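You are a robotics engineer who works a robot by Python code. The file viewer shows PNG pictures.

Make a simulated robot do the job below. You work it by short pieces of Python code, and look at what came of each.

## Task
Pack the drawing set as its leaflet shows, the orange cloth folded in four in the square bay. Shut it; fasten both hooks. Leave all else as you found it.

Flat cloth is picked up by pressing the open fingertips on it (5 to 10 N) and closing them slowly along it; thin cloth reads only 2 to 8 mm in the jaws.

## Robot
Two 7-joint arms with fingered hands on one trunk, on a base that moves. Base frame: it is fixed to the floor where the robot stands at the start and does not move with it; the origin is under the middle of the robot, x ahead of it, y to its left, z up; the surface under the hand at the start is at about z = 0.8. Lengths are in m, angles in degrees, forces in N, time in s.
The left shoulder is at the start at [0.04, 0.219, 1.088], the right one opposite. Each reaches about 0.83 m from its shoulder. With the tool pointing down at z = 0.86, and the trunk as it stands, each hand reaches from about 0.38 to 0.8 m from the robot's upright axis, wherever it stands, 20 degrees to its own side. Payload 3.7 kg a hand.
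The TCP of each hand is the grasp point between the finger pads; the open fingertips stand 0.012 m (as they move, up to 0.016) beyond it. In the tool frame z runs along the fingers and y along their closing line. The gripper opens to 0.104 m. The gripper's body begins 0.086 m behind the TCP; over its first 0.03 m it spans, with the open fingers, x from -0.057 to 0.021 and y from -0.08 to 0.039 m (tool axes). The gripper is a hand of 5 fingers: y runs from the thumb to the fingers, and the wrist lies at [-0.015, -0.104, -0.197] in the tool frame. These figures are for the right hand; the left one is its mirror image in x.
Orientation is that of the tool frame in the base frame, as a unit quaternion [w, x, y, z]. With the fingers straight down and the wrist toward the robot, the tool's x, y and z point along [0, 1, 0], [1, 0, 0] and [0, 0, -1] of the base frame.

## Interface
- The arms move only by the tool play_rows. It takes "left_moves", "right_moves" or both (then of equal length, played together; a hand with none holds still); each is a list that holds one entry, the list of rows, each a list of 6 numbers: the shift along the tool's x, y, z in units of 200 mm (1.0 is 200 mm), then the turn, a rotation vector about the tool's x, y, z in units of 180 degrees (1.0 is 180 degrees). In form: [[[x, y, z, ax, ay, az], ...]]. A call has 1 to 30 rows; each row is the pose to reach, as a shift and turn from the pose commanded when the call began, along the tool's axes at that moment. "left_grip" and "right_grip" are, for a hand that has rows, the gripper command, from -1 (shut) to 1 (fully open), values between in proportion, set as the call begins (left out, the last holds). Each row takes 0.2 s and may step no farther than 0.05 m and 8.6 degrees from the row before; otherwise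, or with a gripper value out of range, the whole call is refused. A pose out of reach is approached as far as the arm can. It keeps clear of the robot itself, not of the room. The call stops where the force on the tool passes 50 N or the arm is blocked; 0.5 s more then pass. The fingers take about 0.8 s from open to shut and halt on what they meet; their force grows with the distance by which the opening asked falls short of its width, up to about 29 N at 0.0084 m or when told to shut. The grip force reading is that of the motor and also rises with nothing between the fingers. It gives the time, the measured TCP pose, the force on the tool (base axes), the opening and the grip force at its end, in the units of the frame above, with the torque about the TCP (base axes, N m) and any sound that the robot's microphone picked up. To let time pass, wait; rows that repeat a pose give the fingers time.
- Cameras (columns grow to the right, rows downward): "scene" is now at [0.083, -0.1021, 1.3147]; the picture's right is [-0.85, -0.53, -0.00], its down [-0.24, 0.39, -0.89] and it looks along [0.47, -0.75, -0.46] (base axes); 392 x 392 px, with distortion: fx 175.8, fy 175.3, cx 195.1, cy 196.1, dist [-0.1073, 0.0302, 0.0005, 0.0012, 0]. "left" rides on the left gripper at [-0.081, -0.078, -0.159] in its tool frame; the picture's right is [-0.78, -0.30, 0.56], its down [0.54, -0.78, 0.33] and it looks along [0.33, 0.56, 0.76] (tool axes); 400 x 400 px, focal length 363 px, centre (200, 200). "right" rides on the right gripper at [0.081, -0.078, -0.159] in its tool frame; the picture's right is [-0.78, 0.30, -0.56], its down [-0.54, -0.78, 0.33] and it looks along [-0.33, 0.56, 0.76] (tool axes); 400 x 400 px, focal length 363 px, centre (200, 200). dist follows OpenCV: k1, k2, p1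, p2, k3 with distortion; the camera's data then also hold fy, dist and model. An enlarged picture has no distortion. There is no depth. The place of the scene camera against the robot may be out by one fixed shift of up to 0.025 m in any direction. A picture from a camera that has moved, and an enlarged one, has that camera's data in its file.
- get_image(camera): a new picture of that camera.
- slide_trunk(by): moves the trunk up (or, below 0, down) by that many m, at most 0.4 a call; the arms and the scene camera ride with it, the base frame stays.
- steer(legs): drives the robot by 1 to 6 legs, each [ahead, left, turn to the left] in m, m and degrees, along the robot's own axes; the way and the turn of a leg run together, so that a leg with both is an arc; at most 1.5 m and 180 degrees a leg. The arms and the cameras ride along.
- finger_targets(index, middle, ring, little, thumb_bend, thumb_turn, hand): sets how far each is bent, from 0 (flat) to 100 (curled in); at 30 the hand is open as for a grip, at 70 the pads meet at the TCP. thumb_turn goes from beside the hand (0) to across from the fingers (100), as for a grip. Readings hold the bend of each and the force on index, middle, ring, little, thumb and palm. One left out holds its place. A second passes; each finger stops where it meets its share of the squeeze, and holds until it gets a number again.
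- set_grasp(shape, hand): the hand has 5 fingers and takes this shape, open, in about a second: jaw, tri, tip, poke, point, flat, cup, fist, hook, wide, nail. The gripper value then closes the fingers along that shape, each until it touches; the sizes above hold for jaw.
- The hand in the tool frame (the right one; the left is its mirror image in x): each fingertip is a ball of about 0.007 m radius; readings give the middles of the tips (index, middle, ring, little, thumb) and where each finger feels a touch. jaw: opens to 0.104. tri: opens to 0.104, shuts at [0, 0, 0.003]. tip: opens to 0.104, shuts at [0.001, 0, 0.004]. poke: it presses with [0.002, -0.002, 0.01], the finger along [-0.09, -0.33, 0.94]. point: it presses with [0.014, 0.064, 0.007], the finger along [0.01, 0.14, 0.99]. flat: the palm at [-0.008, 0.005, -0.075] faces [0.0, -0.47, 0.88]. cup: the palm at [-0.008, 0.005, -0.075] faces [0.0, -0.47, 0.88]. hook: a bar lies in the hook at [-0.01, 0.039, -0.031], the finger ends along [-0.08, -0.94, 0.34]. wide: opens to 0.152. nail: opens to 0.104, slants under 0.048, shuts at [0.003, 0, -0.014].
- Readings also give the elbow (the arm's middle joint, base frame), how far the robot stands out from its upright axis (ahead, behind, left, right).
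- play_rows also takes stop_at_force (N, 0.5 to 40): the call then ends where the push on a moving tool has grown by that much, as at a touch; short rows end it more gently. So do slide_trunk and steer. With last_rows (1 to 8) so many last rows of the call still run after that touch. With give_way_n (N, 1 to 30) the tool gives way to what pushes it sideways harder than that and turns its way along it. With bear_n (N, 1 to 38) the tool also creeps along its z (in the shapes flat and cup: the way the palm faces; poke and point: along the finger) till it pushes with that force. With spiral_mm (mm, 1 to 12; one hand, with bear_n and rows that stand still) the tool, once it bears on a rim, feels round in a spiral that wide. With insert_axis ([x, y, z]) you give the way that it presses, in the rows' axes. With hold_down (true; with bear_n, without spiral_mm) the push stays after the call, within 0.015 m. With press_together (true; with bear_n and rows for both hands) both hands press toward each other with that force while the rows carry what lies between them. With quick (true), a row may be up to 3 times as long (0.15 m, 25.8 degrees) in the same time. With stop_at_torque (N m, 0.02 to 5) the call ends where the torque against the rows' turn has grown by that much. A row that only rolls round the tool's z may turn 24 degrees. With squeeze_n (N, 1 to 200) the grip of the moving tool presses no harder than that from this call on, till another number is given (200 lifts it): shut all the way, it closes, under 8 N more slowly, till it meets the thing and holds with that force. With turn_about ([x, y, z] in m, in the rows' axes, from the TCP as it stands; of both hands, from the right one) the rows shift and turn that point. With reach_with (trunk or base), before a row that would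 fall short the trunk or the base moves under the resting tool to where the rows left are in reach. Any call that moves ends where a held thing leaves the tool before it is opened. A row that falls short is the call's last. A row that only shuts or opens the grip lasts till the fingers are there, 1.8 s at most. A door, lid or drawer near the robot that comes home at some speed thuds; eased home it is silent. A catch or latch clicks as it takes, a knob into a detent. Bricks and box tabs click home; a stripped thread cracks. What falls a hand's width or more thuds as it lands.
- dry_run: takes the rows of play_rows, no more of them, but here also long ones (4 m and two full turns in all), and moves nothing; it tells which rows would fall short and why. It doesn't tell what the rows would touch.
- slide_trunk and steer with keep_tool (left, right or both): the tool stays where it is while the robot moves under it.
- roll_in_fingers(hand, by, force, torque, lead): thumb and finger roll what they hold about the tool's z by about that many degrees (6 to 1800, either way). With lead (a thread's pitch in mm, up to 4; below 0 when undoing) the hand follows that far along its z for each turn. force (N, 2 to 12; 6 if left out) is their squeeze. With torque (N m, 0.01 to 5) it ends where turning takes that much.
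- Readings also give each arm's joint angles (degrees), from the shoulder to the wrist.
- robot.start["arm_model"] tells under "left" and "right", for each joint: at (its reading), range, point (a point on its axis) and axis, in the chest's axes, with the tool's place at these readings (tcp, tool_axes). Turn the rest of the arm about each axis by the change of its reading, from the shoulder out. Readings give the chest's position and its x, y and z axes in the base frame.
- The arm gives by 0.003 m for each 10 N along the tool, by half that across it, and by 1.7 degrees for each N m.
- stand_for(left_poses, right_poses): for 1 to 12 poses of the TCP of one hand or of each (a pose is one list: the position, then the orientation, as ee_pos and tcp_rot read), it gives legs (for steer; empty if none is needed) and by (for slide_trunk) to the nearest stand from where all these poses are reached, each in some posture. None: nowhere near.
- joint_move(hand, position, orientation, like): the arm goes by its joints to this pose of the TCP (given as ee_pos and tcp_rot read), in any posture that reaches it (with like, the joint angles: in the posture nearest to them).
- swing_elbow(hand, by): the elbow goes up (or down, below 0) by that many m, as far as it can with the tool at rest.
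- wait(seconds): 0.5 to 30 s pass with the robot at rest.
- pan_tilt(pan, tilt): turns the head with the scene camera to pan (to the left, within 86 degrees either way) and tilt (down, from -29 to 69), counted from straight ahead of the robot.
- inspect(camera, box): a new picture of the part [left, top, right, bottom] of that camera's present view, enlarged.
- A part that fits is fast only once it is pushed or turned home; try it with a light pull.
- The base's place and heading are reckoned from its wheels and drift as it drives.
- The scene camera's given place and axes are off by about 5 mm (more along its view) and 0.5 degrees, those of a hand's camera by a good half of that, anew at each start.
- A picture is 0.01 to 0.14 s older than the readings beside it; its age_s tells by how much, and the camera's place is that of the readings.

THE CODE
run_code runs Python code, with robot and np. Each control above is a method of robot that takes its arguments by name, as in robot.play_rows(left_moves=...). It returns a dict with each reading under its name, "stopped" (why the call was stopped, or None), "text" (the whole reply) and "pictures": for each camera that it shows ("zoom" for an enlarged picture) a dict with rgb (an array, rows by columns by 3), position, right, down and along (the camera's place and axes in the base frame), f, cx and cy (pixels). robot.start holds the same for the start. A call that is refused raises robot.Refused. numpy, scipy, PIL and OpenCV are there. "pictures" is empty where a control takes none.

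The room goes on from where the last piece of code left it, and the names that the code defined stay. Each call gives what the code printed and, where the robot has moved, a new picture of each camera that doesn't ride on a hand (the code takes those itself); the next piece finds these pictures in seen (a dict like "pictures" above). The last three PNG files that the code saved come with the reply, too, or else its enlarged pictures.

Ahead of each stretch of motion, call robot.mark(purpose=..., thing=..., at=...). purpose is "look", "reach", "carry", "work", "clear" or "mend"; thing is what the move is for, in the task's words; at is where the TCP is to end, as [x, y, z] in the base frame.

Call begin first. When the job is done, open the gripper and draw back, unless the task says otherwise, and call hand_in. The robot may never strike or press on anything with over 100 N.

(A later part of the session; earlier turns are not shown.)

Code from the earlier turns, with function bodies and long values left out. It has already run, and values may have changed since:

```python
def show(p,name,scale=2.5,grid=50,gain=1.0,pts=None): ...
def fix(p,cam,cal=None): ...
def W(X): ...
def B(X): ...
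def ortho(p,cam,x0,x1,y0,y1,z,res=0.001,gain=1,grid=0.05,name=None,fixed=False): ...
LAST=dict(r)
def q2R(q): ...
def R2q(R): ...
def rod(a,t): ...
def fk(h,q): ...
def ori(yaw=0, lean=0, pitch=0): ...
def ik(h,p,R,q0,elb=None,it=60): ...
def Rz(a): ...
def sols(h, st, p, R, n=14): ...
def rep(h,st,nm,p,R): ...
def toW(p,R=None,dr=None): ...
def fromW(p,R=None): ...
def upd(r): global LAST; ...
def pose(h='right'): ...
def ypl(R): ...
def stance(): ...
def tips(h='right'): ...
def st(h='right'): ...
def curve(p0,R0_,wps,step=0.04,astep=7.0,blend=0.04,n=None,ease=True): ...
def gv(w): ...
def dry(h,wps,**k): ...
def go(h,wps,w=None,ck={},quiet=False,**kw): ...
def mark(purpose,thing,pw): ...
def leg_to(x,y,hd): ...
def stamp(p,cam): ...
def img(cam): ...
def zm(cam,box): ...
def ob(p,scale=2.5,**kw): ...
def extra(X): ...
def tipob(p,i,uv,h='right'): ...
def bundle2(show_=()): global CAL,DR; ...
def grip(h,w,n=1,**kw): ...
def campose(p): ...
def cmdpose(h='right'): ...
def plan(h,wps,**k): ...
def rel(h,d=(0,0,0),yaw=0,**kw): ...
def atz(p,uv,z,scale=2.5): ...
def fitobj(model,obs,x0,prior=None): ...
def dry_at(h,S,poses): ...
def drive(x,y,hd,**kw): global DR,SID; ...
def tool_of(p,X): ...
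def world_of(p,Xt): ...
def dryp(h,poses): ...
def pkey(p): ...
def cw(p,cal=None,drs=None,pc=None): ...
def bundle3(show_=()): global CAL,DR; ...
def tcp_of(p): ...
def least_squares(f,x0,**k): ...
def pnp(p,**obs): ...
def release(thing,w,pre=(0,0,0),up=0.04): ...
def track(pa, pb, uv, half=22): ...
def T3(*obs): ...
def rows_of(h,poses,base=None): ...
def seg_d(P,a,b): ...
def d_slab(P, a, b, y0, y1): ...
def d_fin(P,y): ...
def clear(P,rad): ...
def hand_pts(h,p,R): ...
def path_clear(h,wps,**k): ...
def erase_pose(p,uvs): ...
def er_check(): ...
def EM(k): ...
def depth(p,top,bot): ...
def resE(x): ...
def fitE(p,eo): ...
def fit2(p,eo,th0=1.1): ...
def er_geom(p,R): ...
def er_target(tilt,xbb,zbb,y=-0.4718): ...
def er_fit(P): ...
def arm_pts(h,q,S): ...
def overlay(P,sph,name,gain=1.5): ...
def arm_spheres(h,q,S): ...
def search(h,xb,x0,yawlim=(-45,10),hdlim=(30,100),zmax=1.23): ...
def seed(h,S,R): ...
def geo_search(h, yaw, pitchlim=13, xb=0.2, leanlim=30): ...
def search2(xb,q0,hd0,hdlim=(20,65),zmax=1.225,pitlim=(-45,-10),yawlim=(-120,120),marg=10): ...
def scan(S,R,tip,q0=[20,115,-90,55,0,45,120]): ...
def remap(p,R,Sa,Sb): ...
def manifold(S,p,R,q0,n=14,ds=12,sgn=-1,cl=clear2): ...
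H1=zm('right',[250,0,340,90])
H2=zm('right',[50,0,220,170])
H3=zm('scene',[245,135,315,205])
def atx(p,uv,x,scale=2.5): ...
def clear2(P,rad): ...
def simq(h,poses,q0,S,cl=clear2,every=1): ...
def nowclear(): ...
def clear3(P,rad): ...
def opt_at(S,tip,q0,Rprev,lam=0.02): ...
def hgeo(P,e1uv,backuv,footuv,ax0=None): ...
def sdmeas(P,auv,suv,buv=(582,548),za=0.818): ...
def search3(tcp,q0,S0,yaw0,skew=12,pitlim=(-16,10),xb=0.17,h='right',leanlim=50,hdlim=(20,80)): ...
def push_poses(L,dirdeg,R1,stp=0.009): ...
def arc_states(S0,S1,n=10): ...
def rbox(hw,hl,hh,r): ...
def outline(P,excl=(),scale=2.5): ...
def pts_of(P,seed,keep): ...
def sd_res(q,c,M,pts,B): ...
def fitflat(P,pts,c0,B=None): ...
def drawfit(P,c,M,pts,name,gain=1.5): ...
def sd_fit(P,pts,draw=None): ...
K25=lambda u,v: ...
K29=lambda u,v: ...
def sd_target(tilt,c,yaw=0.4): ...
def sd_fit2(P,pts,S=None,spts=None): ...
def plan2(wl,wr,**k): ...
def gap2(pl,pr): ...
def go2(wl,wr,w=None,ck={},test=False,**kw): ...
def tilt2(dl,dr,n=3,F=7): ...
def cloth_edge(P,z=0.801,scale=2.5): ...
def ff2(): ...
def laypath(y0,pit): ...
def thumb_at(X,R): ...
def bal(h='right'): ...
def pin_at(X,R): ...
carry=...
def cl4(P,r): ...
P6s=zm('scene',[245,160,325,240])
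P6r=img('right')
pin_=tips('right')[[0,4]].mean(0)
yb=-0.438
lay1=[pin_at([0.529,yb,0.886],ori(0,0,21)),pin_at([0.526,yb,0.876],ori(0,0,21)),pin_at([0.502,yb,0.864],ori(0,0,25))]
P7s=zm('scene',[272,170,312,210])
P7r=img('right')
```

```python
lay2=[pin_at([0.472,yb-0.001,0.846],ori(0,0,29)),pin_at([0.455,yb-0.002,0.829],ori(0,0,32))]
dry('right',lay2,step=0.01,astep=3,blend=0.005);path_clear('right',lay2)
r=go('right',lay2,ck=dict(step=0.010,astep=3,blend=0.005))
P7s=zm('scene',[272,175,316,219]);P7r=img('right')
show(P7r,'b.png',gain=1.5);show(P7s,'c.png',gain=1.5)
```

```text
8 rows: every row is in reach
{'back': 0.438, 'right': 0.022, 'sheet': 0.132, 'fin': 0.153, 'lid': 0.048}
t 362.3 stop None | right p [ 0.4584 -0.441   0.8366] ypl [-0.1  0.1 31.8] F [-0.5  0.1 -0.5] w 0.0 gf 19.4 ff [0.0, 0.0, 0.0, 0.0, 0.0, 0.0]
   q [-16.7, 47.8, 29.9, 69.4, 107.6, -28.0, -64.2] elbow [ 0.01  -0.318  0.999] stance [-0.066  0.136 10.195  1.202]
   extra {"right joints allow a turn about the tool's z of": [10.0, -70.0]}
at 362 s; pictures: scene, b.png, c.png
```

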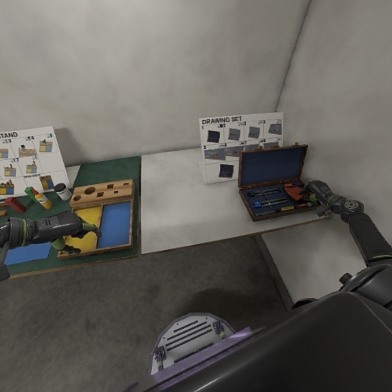

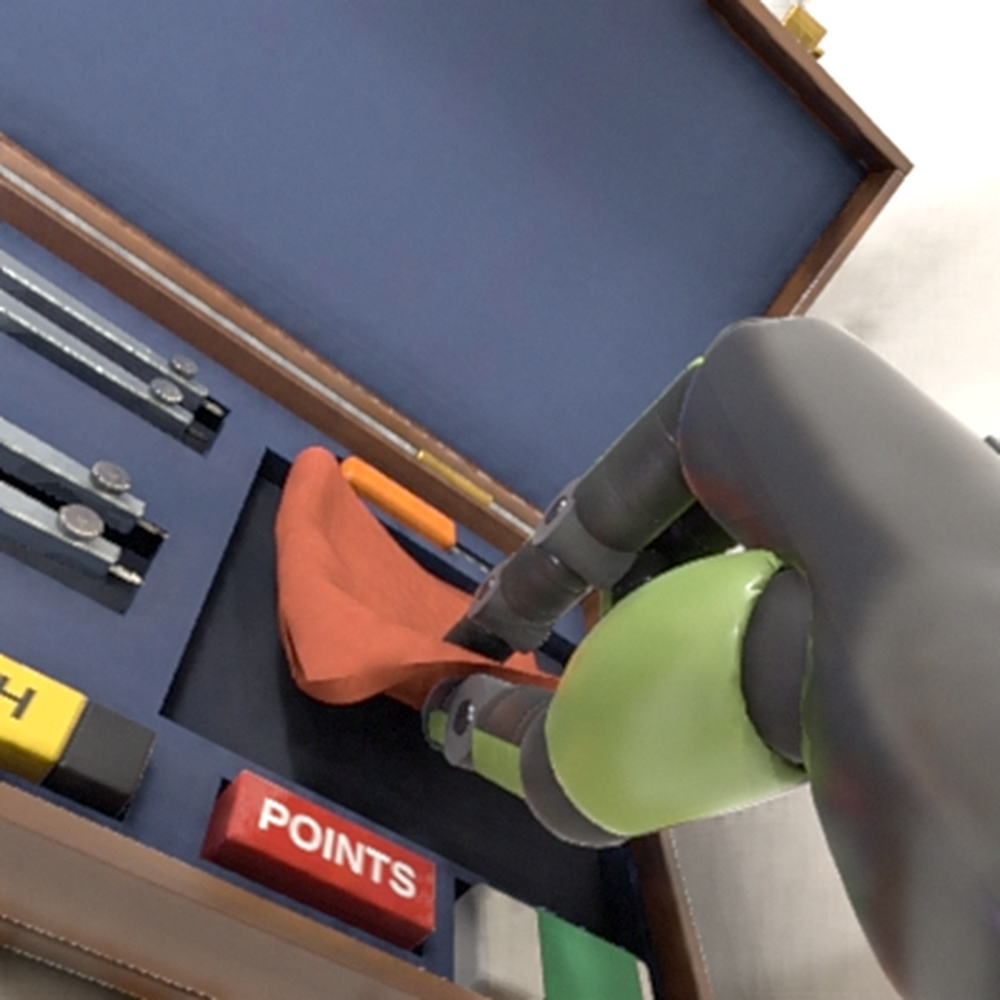

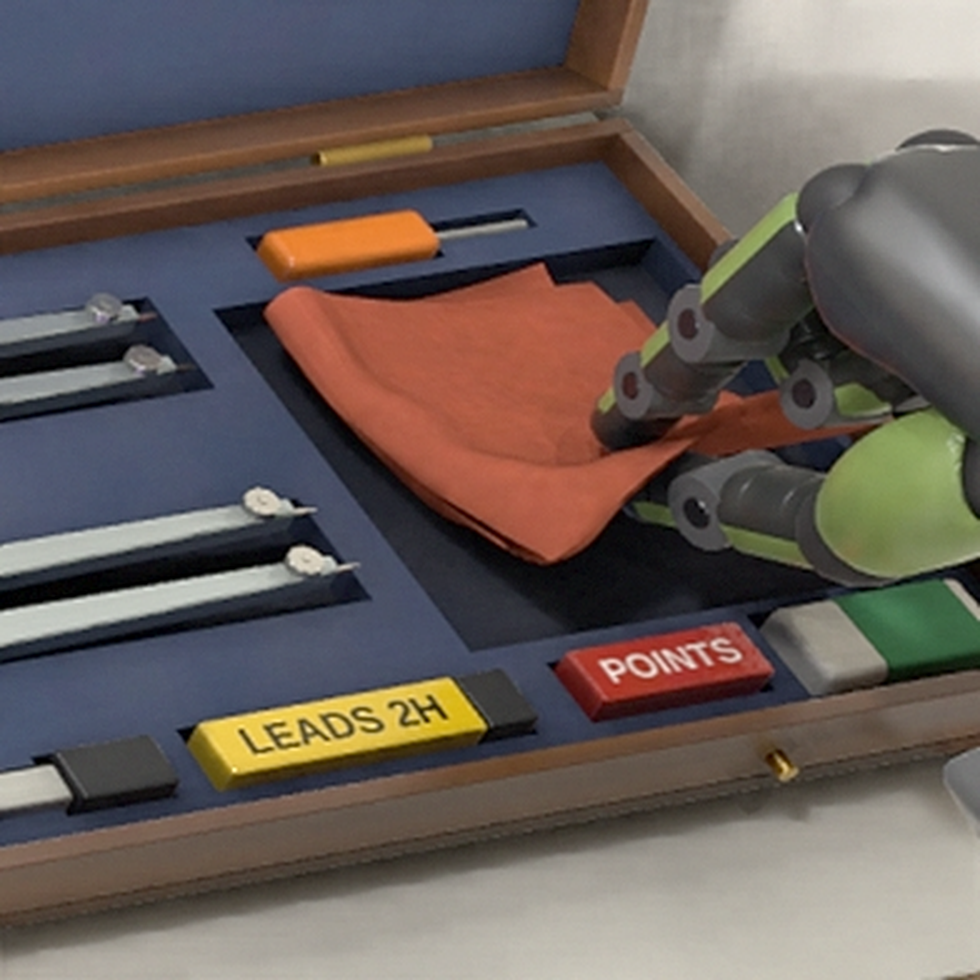

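```python
pin_=tips('right')[[0,4]].mean(0);print('pinch',pin_)
for n,obs in dict(backleg=[(P7r,(315,447),2.5),(P7s,(290,287),2.5)],apex=[(P7r,(335,705),2.5),(P7s,(548,565),2.5)]).items():
    X,e=T3(*obs);print(n,X,(X-pin_).round(3),e)
for n,uv in dict(c1=(543,264),c2=(592,283),c3=(632,302),mid=(400,298)).items(): print(n,atz(P7s,uv,0.808))
print('bay',atz(P7s,(214,310),0.8143),atz(P7s,(655,240),0.8143),atz(P7s,(471,650),0.8143))
```

```text
pinch [ 0.455  -0.4404  0.8304]
backleg [ 0.5186 -0.395   0.826 ] [ 0.064  0.045 -0.004] [0.0018, 0.0018]
apex [ 0.4406 -0.415   0.8172] [-0.014  0.025 -0.013] [0.0008, 0.0008]
c1 [ 0.5297 -0.476   0.808 ]
c2 [ 0.5218 -0.4835  0.808 ]
c3 [ 0.5143 -0.4889  0.808 ]
mid [ 0.5264 -0.4368  0.808 ]
bay [ 0.5265 -0.3868  0.8143] [ 0.5265 -0.4999  0.8143] [ 0.4239 -0.3869  0.8143]
at 362 s; pictures: none, as the robot has not moved
```

```python
e1=pin_at([0.4465,yb-0.0015,0.8205],ori(0,0,30))
r=go('right',[e1],ck=dict(step=0.007,astep=3));print(tips('right')[[0,4]])
P7s=zm('scene',[272,175,316,219]);show(P7s,'a.png',gain=1.5)
p=e1[0]
wp=[(p+[-0.003,0,0.006],ori(0,0,28)),(p+[-0.016,0.001,0.017],ori(0,0,24)),(p+[-0.028,0.006,0.04],ori(0,0,22)),(p+[-0.03,0.02,0.07],ori(0,0,20))]
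mark('clear','orange cloth',wp[-1][0])
r=go('right',wp,w=0.018,ck=dict(step=0.012,astep=3,blend=0.005))
P7s=zm('scene',[272,175,316,219]);P7r=img('right')
show(P7r,'b.png',gain=1.5);show(P7s,'c.png',gain=1.5)
```

```text
t 363.4 stop None | right p [ 0.4505 -0.4392  0.828 ] ypl [ 0.   0.  29.9] F [-0.4 -0.4 -0.1] w 0.0 gf 20.1 ff [0.0, 0.0, 0.0, 0.1, 0.0, 0.0]
   q [-18.4, 48.2, 29.4, 70.1, 106.6, -27.5, -62.3] elbow [ 0.004 -0.318  1.003] stance [-0.066  0.136 10.195  1.202]
   extra {"right joints allow a turn about the tool's z of": [10.0, -70.0]}
[[ 0.4527 -0.4371  0.8254]
 [ 0.441  -0.44    0.8184]]
t 365.5 stop None | right p [ 0.4215 -0.4192  0.8973] ypl [-0.2 -0.3 20. ] F [0.7 0.5 0.2] w 0.0194 gf 0.0 ff [0.0, 0.0, 0.1, 0.0, 0.0, 0.0]
   q [-49.0, 63.3, 41.6, 89.3, 89.7, -23.8, -20.0] elbow [-0.027 -0.375  1.107] stance [-0.066  0.136 10.195  1.202]
   extra {"right joints allow a turn about the tool's z of": [0.0, 0.0]}
at 366 s; pictures: scene, a.png, b.png, c.png
```

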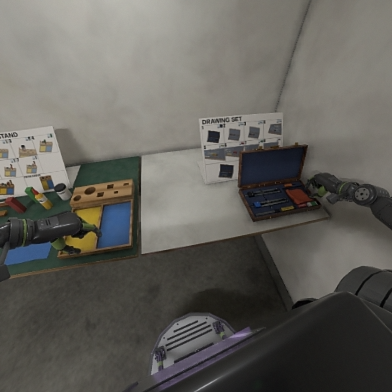

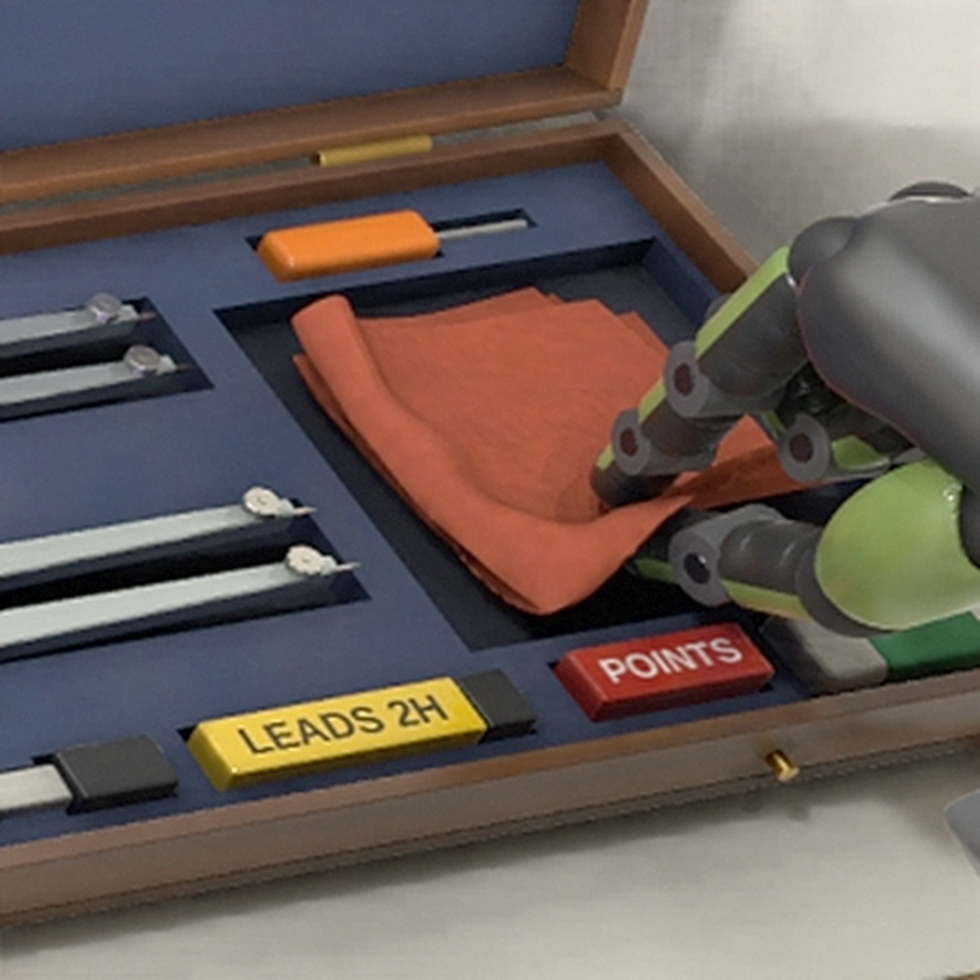

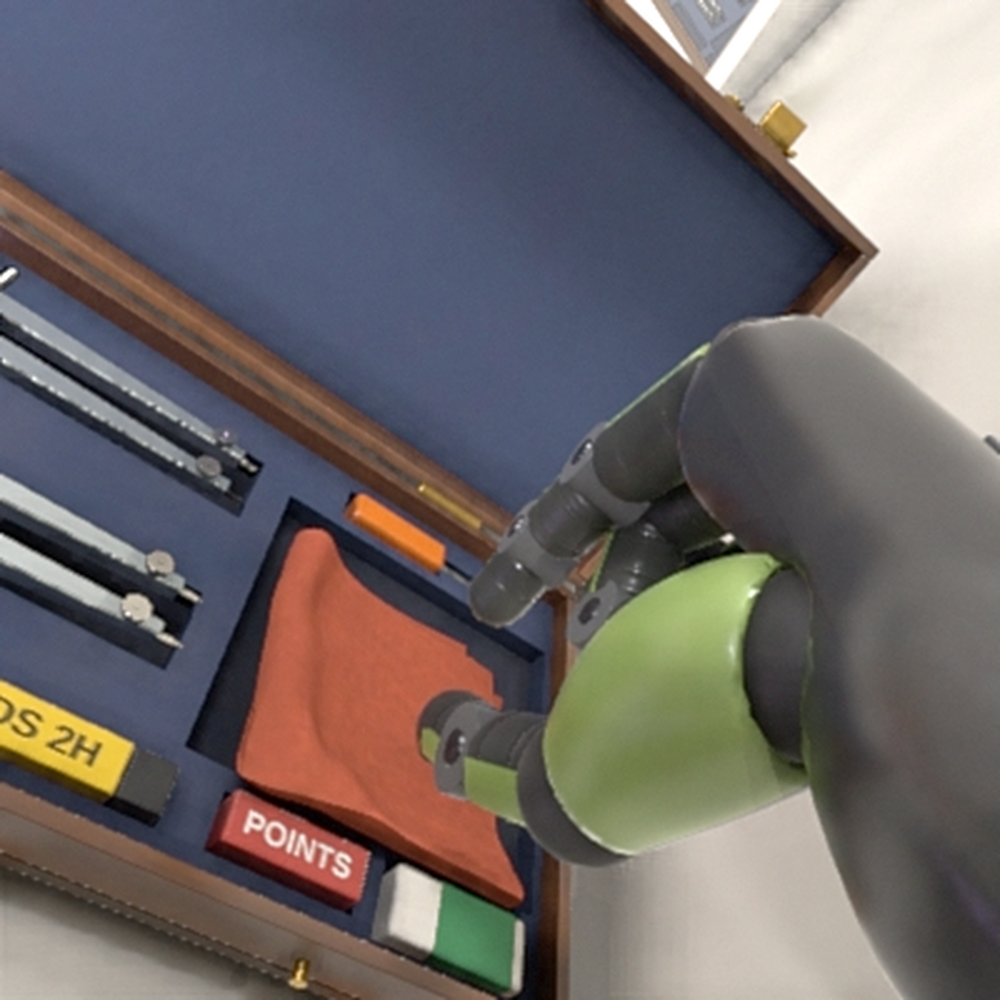

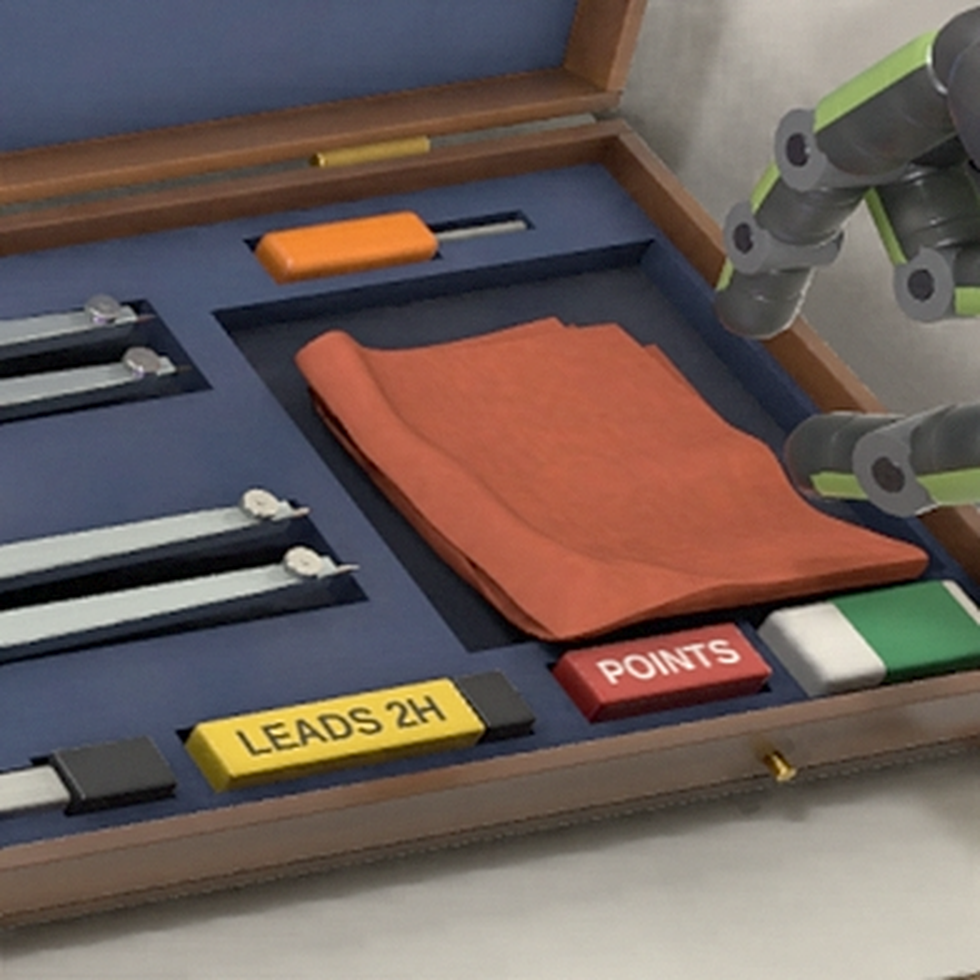

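```python
P8r=zm('right',[60,180,240,380]);show(P8r,'a.png',gain=1.5)
for n,obs in dict(fl=[(P7r,(243,782),2.5),(P7s,(553,640),2.5)],fr=[(P7r,(521,903),2.5),(P7s,(927,562),2.5)],bl=[(P7r,(312,528),2.5),(P7s,(330,332),2.5)],c1=[(P7r,(466,644),2.5),(P7s,(556,317),2.5)],c3=[(P7r,(503,697),2.5),(P7s,(657,346),2.5)],
  bay_bl=[(P7r,(290,497),2.5),(P7s,(212,312),2.5)],bay_fl=[(P7r,(187,747),2.5),(P7s,(469,650),2.5)],bay_br=[(P7r,(545,654),2.5),(P7s,(654,240),2.5)]).items():
    X,e=T3(*obs);print(n,X,e)
P8s=zm('scene',[285,190,313,218]);show(P8s,'c.png',gain=1.5)
```

```text
fl [ 0.4183 -0.4016  0.8183] [0.0019, 0.0019]
fr [ 0.4209 -0.491   0.8199] [0.0014, 0.0014]
bl [ 0.499  -0.3922  0.8309] [0.0024, 0.0024]
c1 [ 0.511  -0.4663  0.8097] [0.0013, 0.0013]
c3 [ 0.5007 -0.4872  0.8063] [0.0011, 0.0011]
bay_bl [ 0.5251 -0.386   0.8133] [0.0018, 0.0018]
bay_fl [ 0.422  -0.3859  0.8149] [0.0015, 0.0015]
bay_br [ 0.5283 -0.5024  0.8106] [0.0015, 0.0015]
at 366 s; pictures: a.png, c.png
```

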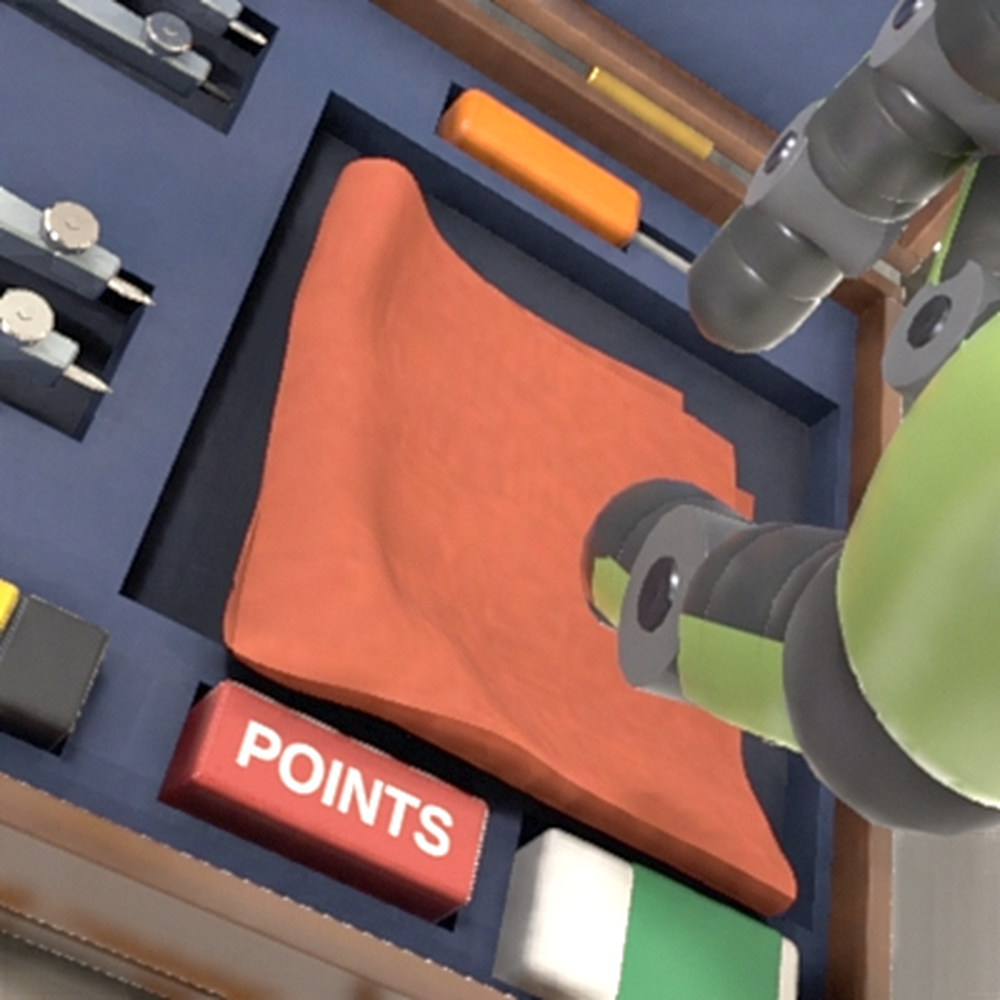

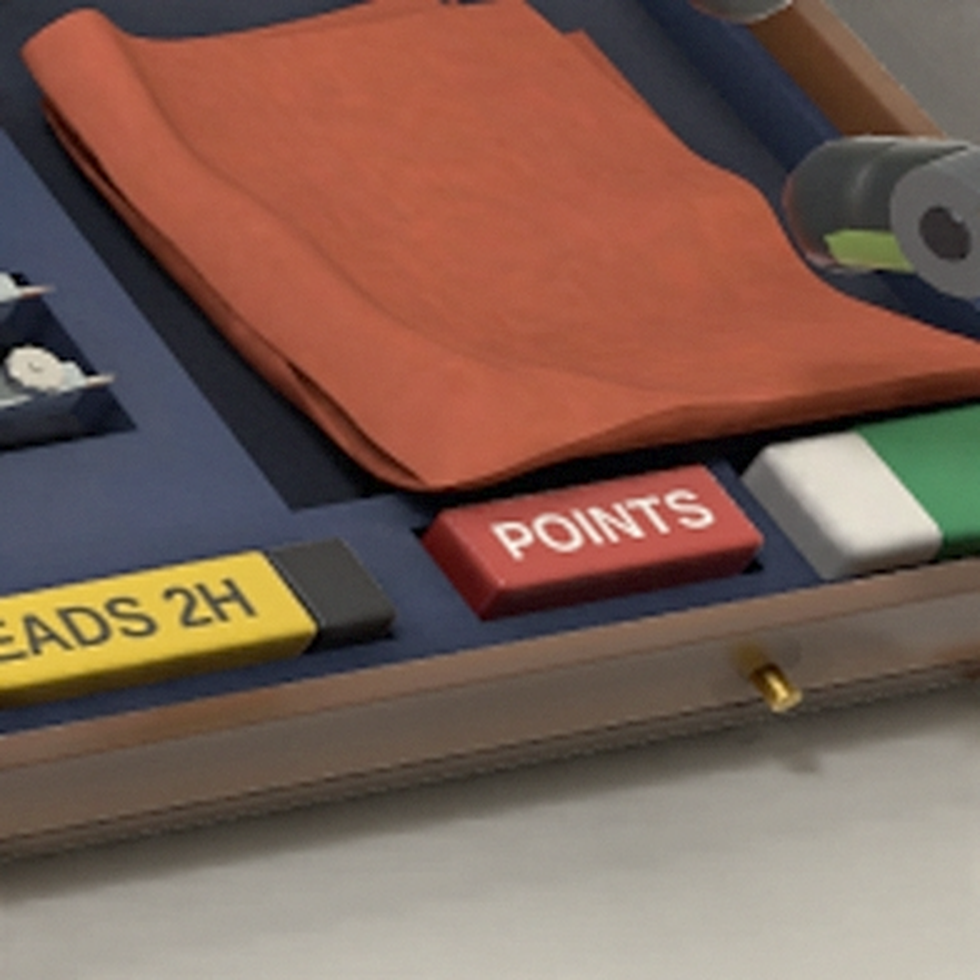

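```python
THB=np.array(LAST['right_fingertips'])[4];print(THB)
Rk=ori(0,0,12)
wp=[thumb_at([0.462,-0.438,0.85],Rk),thumb_at([0.468,-0.441,0.822],Rk)]
dry('right',wp,step=0.025);path_clear('right',wp)
mark('work','orange cloth',thumb_at([0.477,-0.441,0.816],Rk)[0])
r=go('right',wp,ck=dict(step=0.025,blend=0.015));print(tips('right')[[0,4]])
r=upd(robot.play_rows(right_moves=[[[0]*6]*5],bear_n=3.5,insert_axis=[float(v) for v in cmdpose('right')[1].T@np.array([0,0,-1.0])]));st('right');print(tips('right')[[0,4]],LAST.get('right_touch'))
P7s=zm('scene',[272,175,316,219]);show(P7s,'c.png',gain=1.5)
```

```text
[ 0.0004 -0.0171  0.0027]
6 rows: every row is in reach
{'back': 0.437, 'right': 0.021, 'sheet': 0.114, 'fin': 0.138, 'lid': 0.035}
t 367.1 stop None | right p [ 0.4859 -0.4421  0.8269] ypl [ 0.  -0.3 11.8] F [0.2 1.2 0.2] w 0.0194 gf 0.1 ff [0.0, 0.0, 0.1, 0.0, 0.0, 0.0]
   q [-1.6, 68.7, -5.1, 60.7, 100.4, -29.0, -34.1] elbow [ 0.079 -0.36   1.084] stance [-0.066  0.136 10.195  1.202]
   extra {"right joints allow a turn about the tool's z of": [0.0, -40.0]}
[[ 0.5026 -0.4424  0.8262]
 [ 0.4697 -0.4417  0.8208]]
t 368.6 stop None | right p [ 0.4851 -0.4407  0.8229] ypl [-0.1 -0.2 11.9] F [-1.4 -0.2  4.7] w 0.0171 gf 0.1 ff [0.0, 0.0, 0.0, 0.1, 0.1, 0.1]
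   q [-0.8, 67.9, -5.4, 60.0, 100.0, -29.0, -34.7] elbow [ 0.078 -0.358  1.082] stance [-0.066  0.136 10.195  1.202]
   extra {'left_mean force': [0.3, 0.13, 0.07], 'right_mean force': [-0.1, -0.05, 1.45], "right joints allow a turn about the tool's z of": [0.0, -30.0]}
[[ 0.5018 -0.4411  0.8222]
 [ 0.4697 -0.4412  0.8164]] None
at 369 s; pictures: scene, c.png
```

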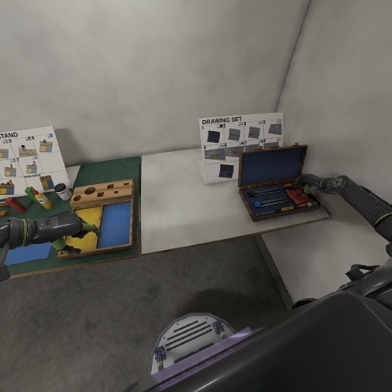

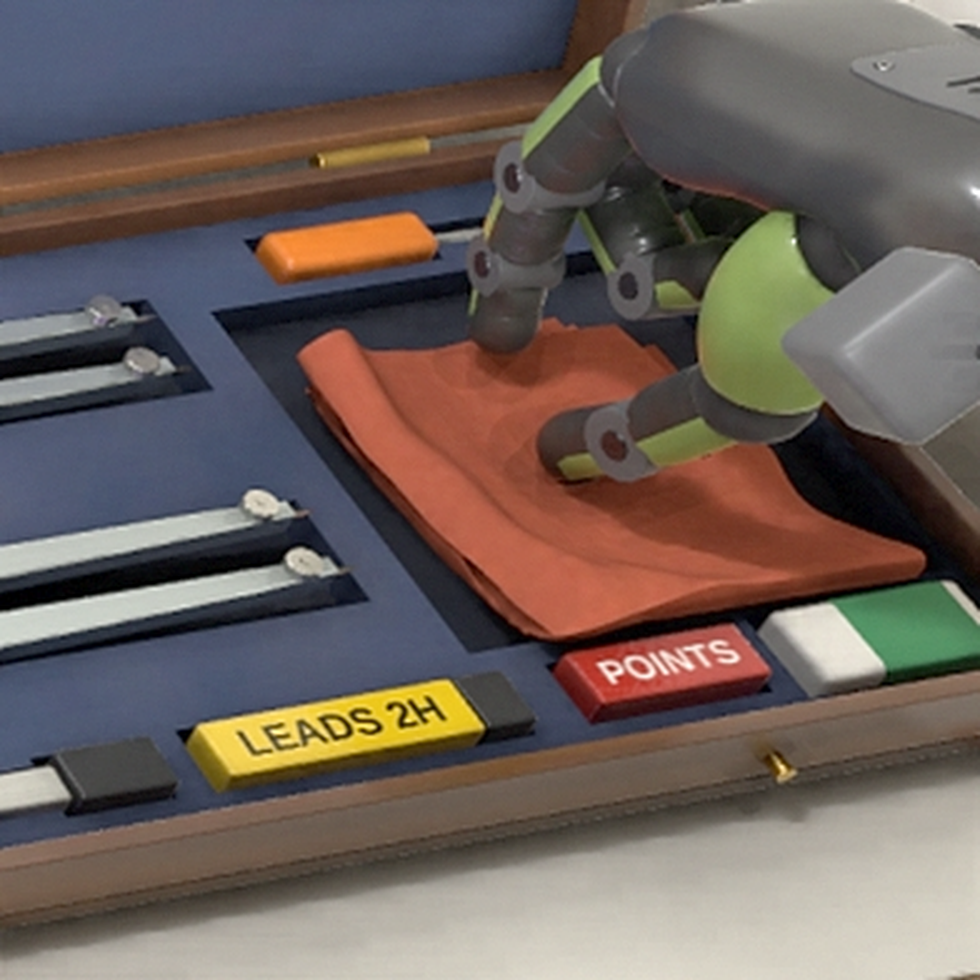

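```python
p,R=cmdpose('right')
poses=curve(p,R,[(p+[0.0105,0,0],R)],n=5)
r=upd(robot.play_rows(right_moves=[rows_of('right',poses)],bear_n=2.5,insert_axis=[float(v) for v in R.T@np.array([0,0,-1.0])]));st('right');print(tips('right')[[0,4]],LAST.get('right_touch'))
P7s=zm('scene',[272,175,316,219]);show(P7s,'c.png',gain=1.5);P7r=img('right');show(P7r,'b.png',gain=1.5)
```

```text
t 369.9 stop None | right p [ 0.4972 -0.4425  0.8241] ypl [-0.1 -0.3 11.7] F [-1.   0.4  2.4] w 0.0181 gf 0.1 ff [0.0, 0.0, 0.0, 0.0, 0.0, 0.0]
   q [4.2, 66.7, -7.5, 57.5, 98.3, -30.7, -35.2] elbow [ 0.09  -0.353  1.078] stance [-0.066  0.136 10.195  1.202]
   extra {"right joints allow a turn about the tool's z of": [0.0, -30.0]}
[[ 0.5139 -0.4428  0.8234]
 [ 0.4812 -0.4417  0.8172]] None
at 370 s; pictures: scene, c.png, b.png
```

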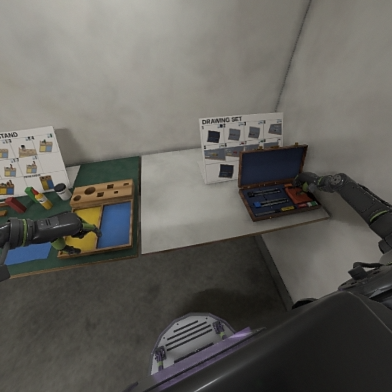

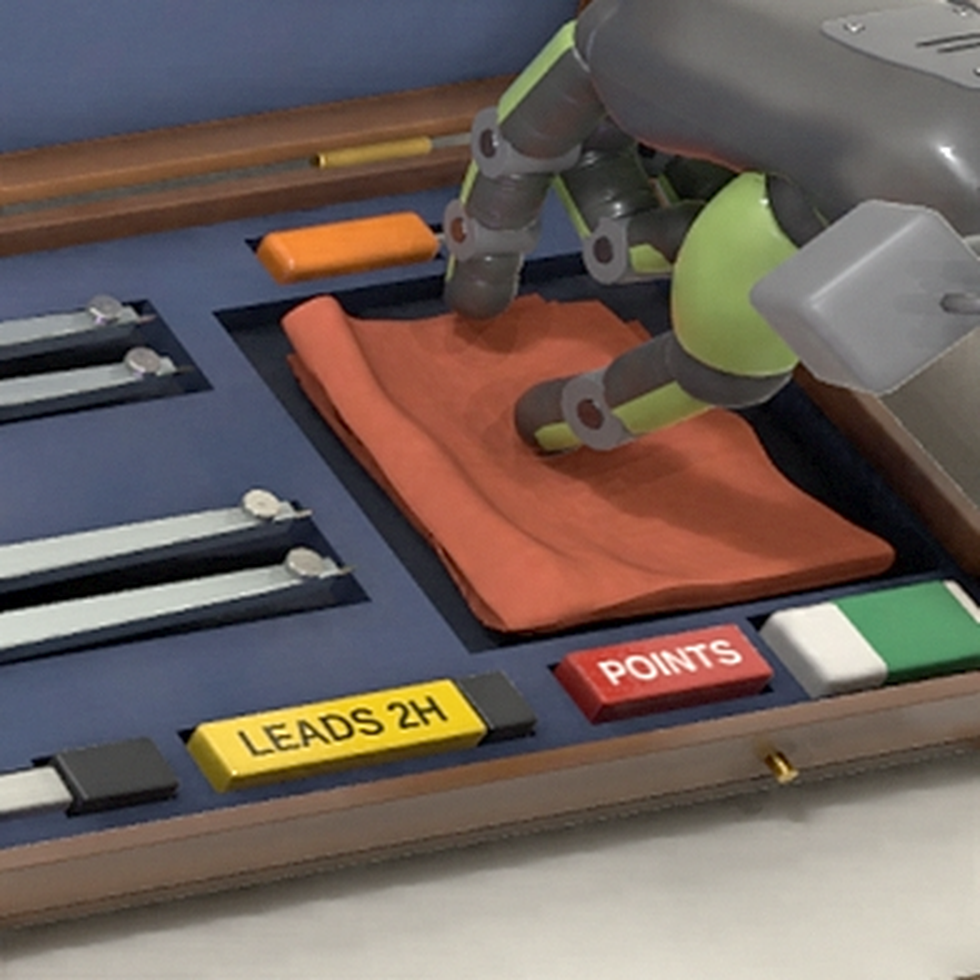

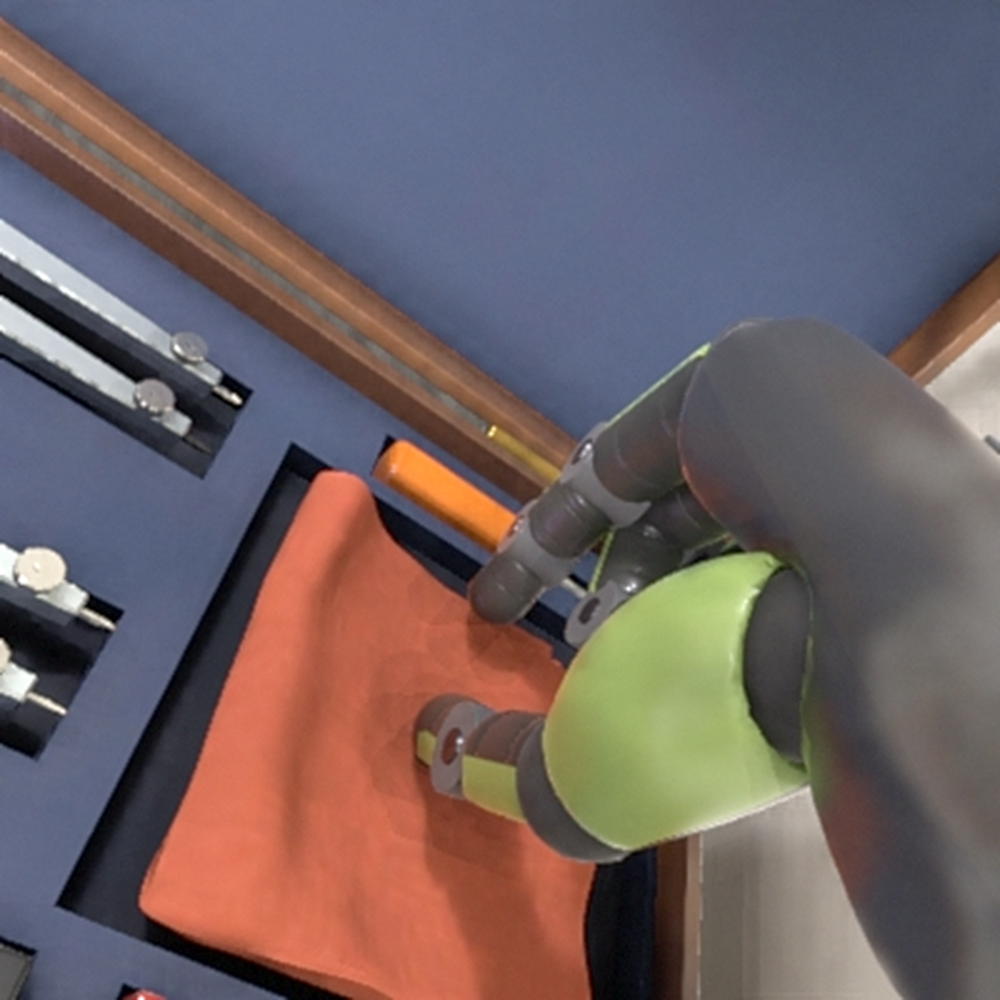

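```python
Q1=zm('scene',[236,132,312,160]);show(Q1,'a.png',gain=1.3)
show(H1,'b.png',gain=1.3);show(H2,'c.png',gain=1.3)
print(H1['rgb'].shape,cw(H1)['position'],cw(H2)['position'],cw(H3)['position'])
```

```text
(400, 400, 3) [ 0.5566 -0.2285  1.3187] [ 0.5566 -0.2285  1.3187] [0.2538 0.2759 1.4038]
at 370 s; pictures: a.png, b.png, c.png
```

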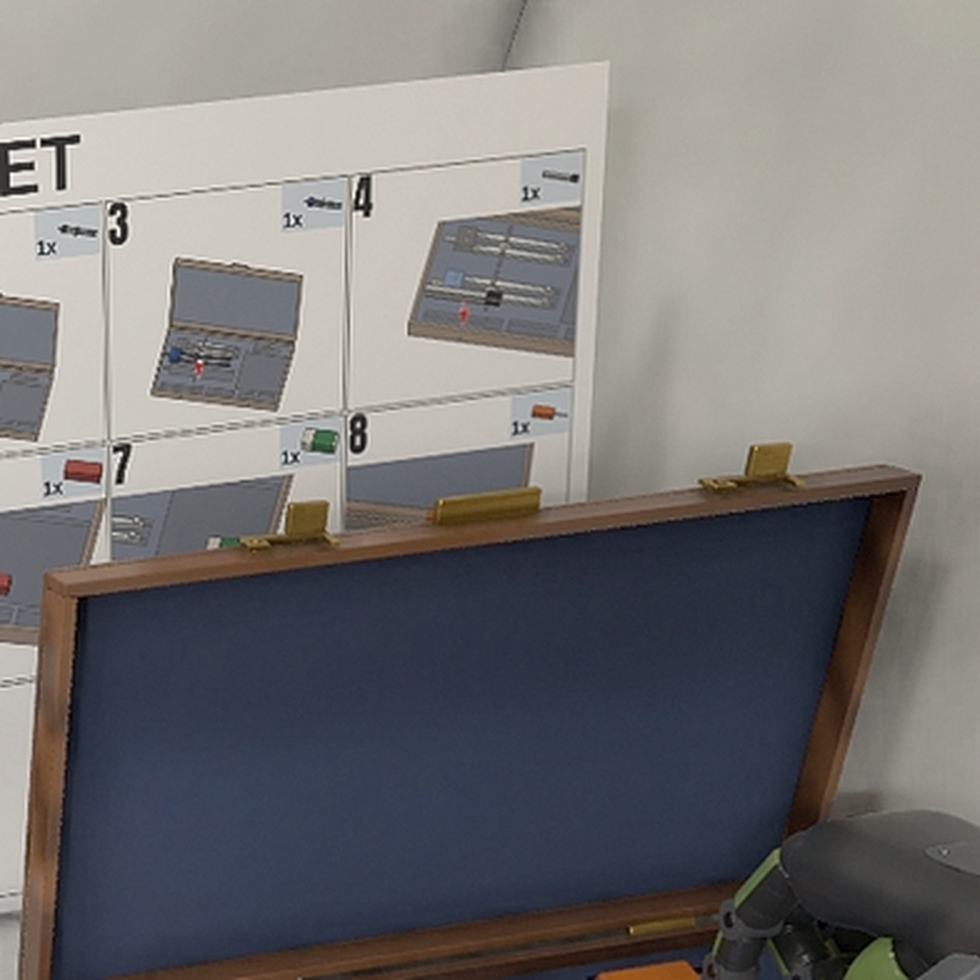

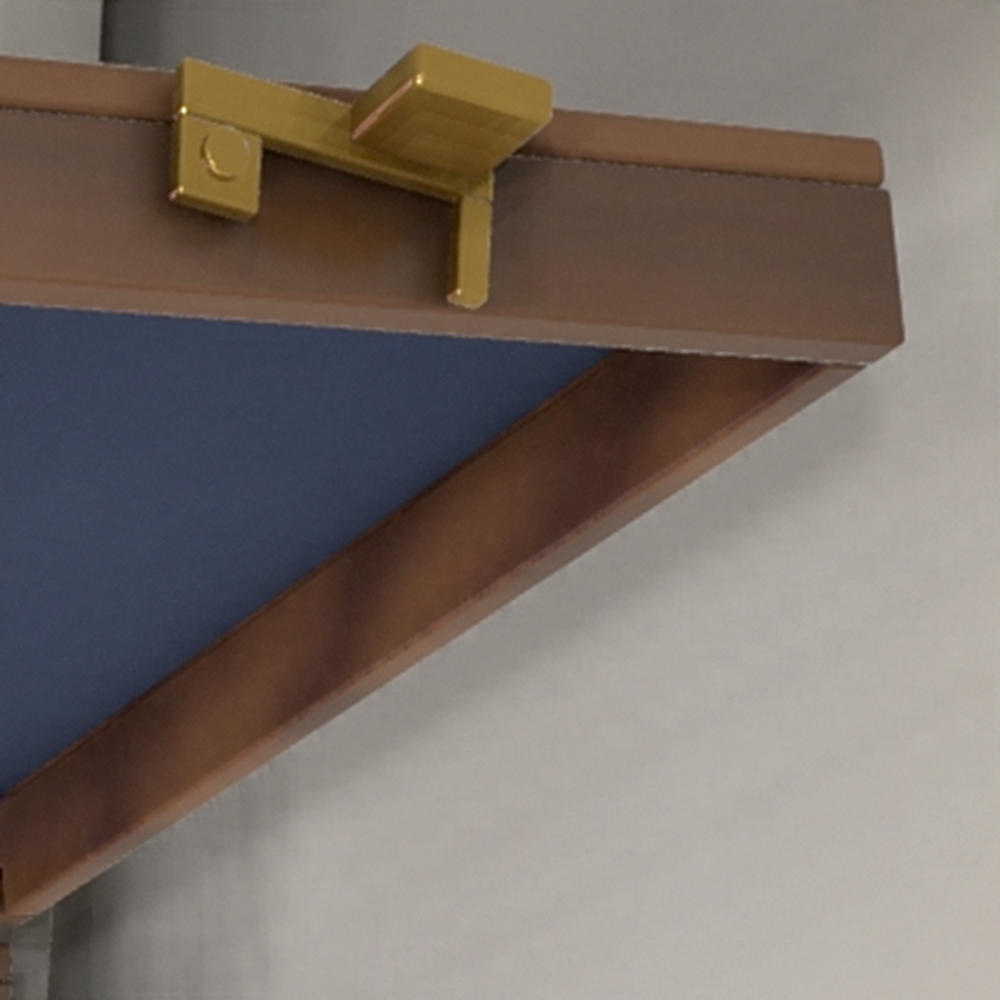

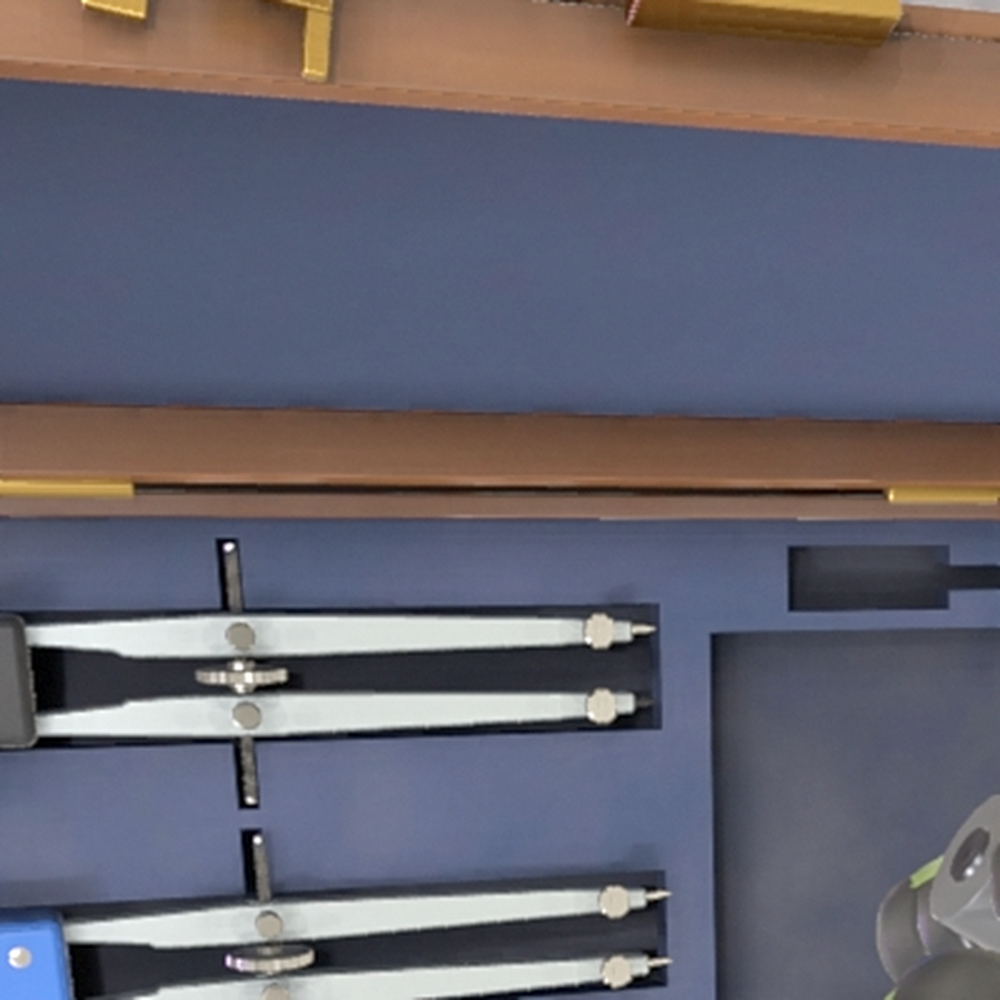

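```python
Q2=zm('scene',[248,132,288,162]);show(Q2,'a.png',gain=1.3)
show(H3,'b.png',gain=1.3)
print(cw(Q2)['position'])
```

```text
[0.0474 0.1307 1.4037]
at 370 s; pictures: a.png, b.png
```

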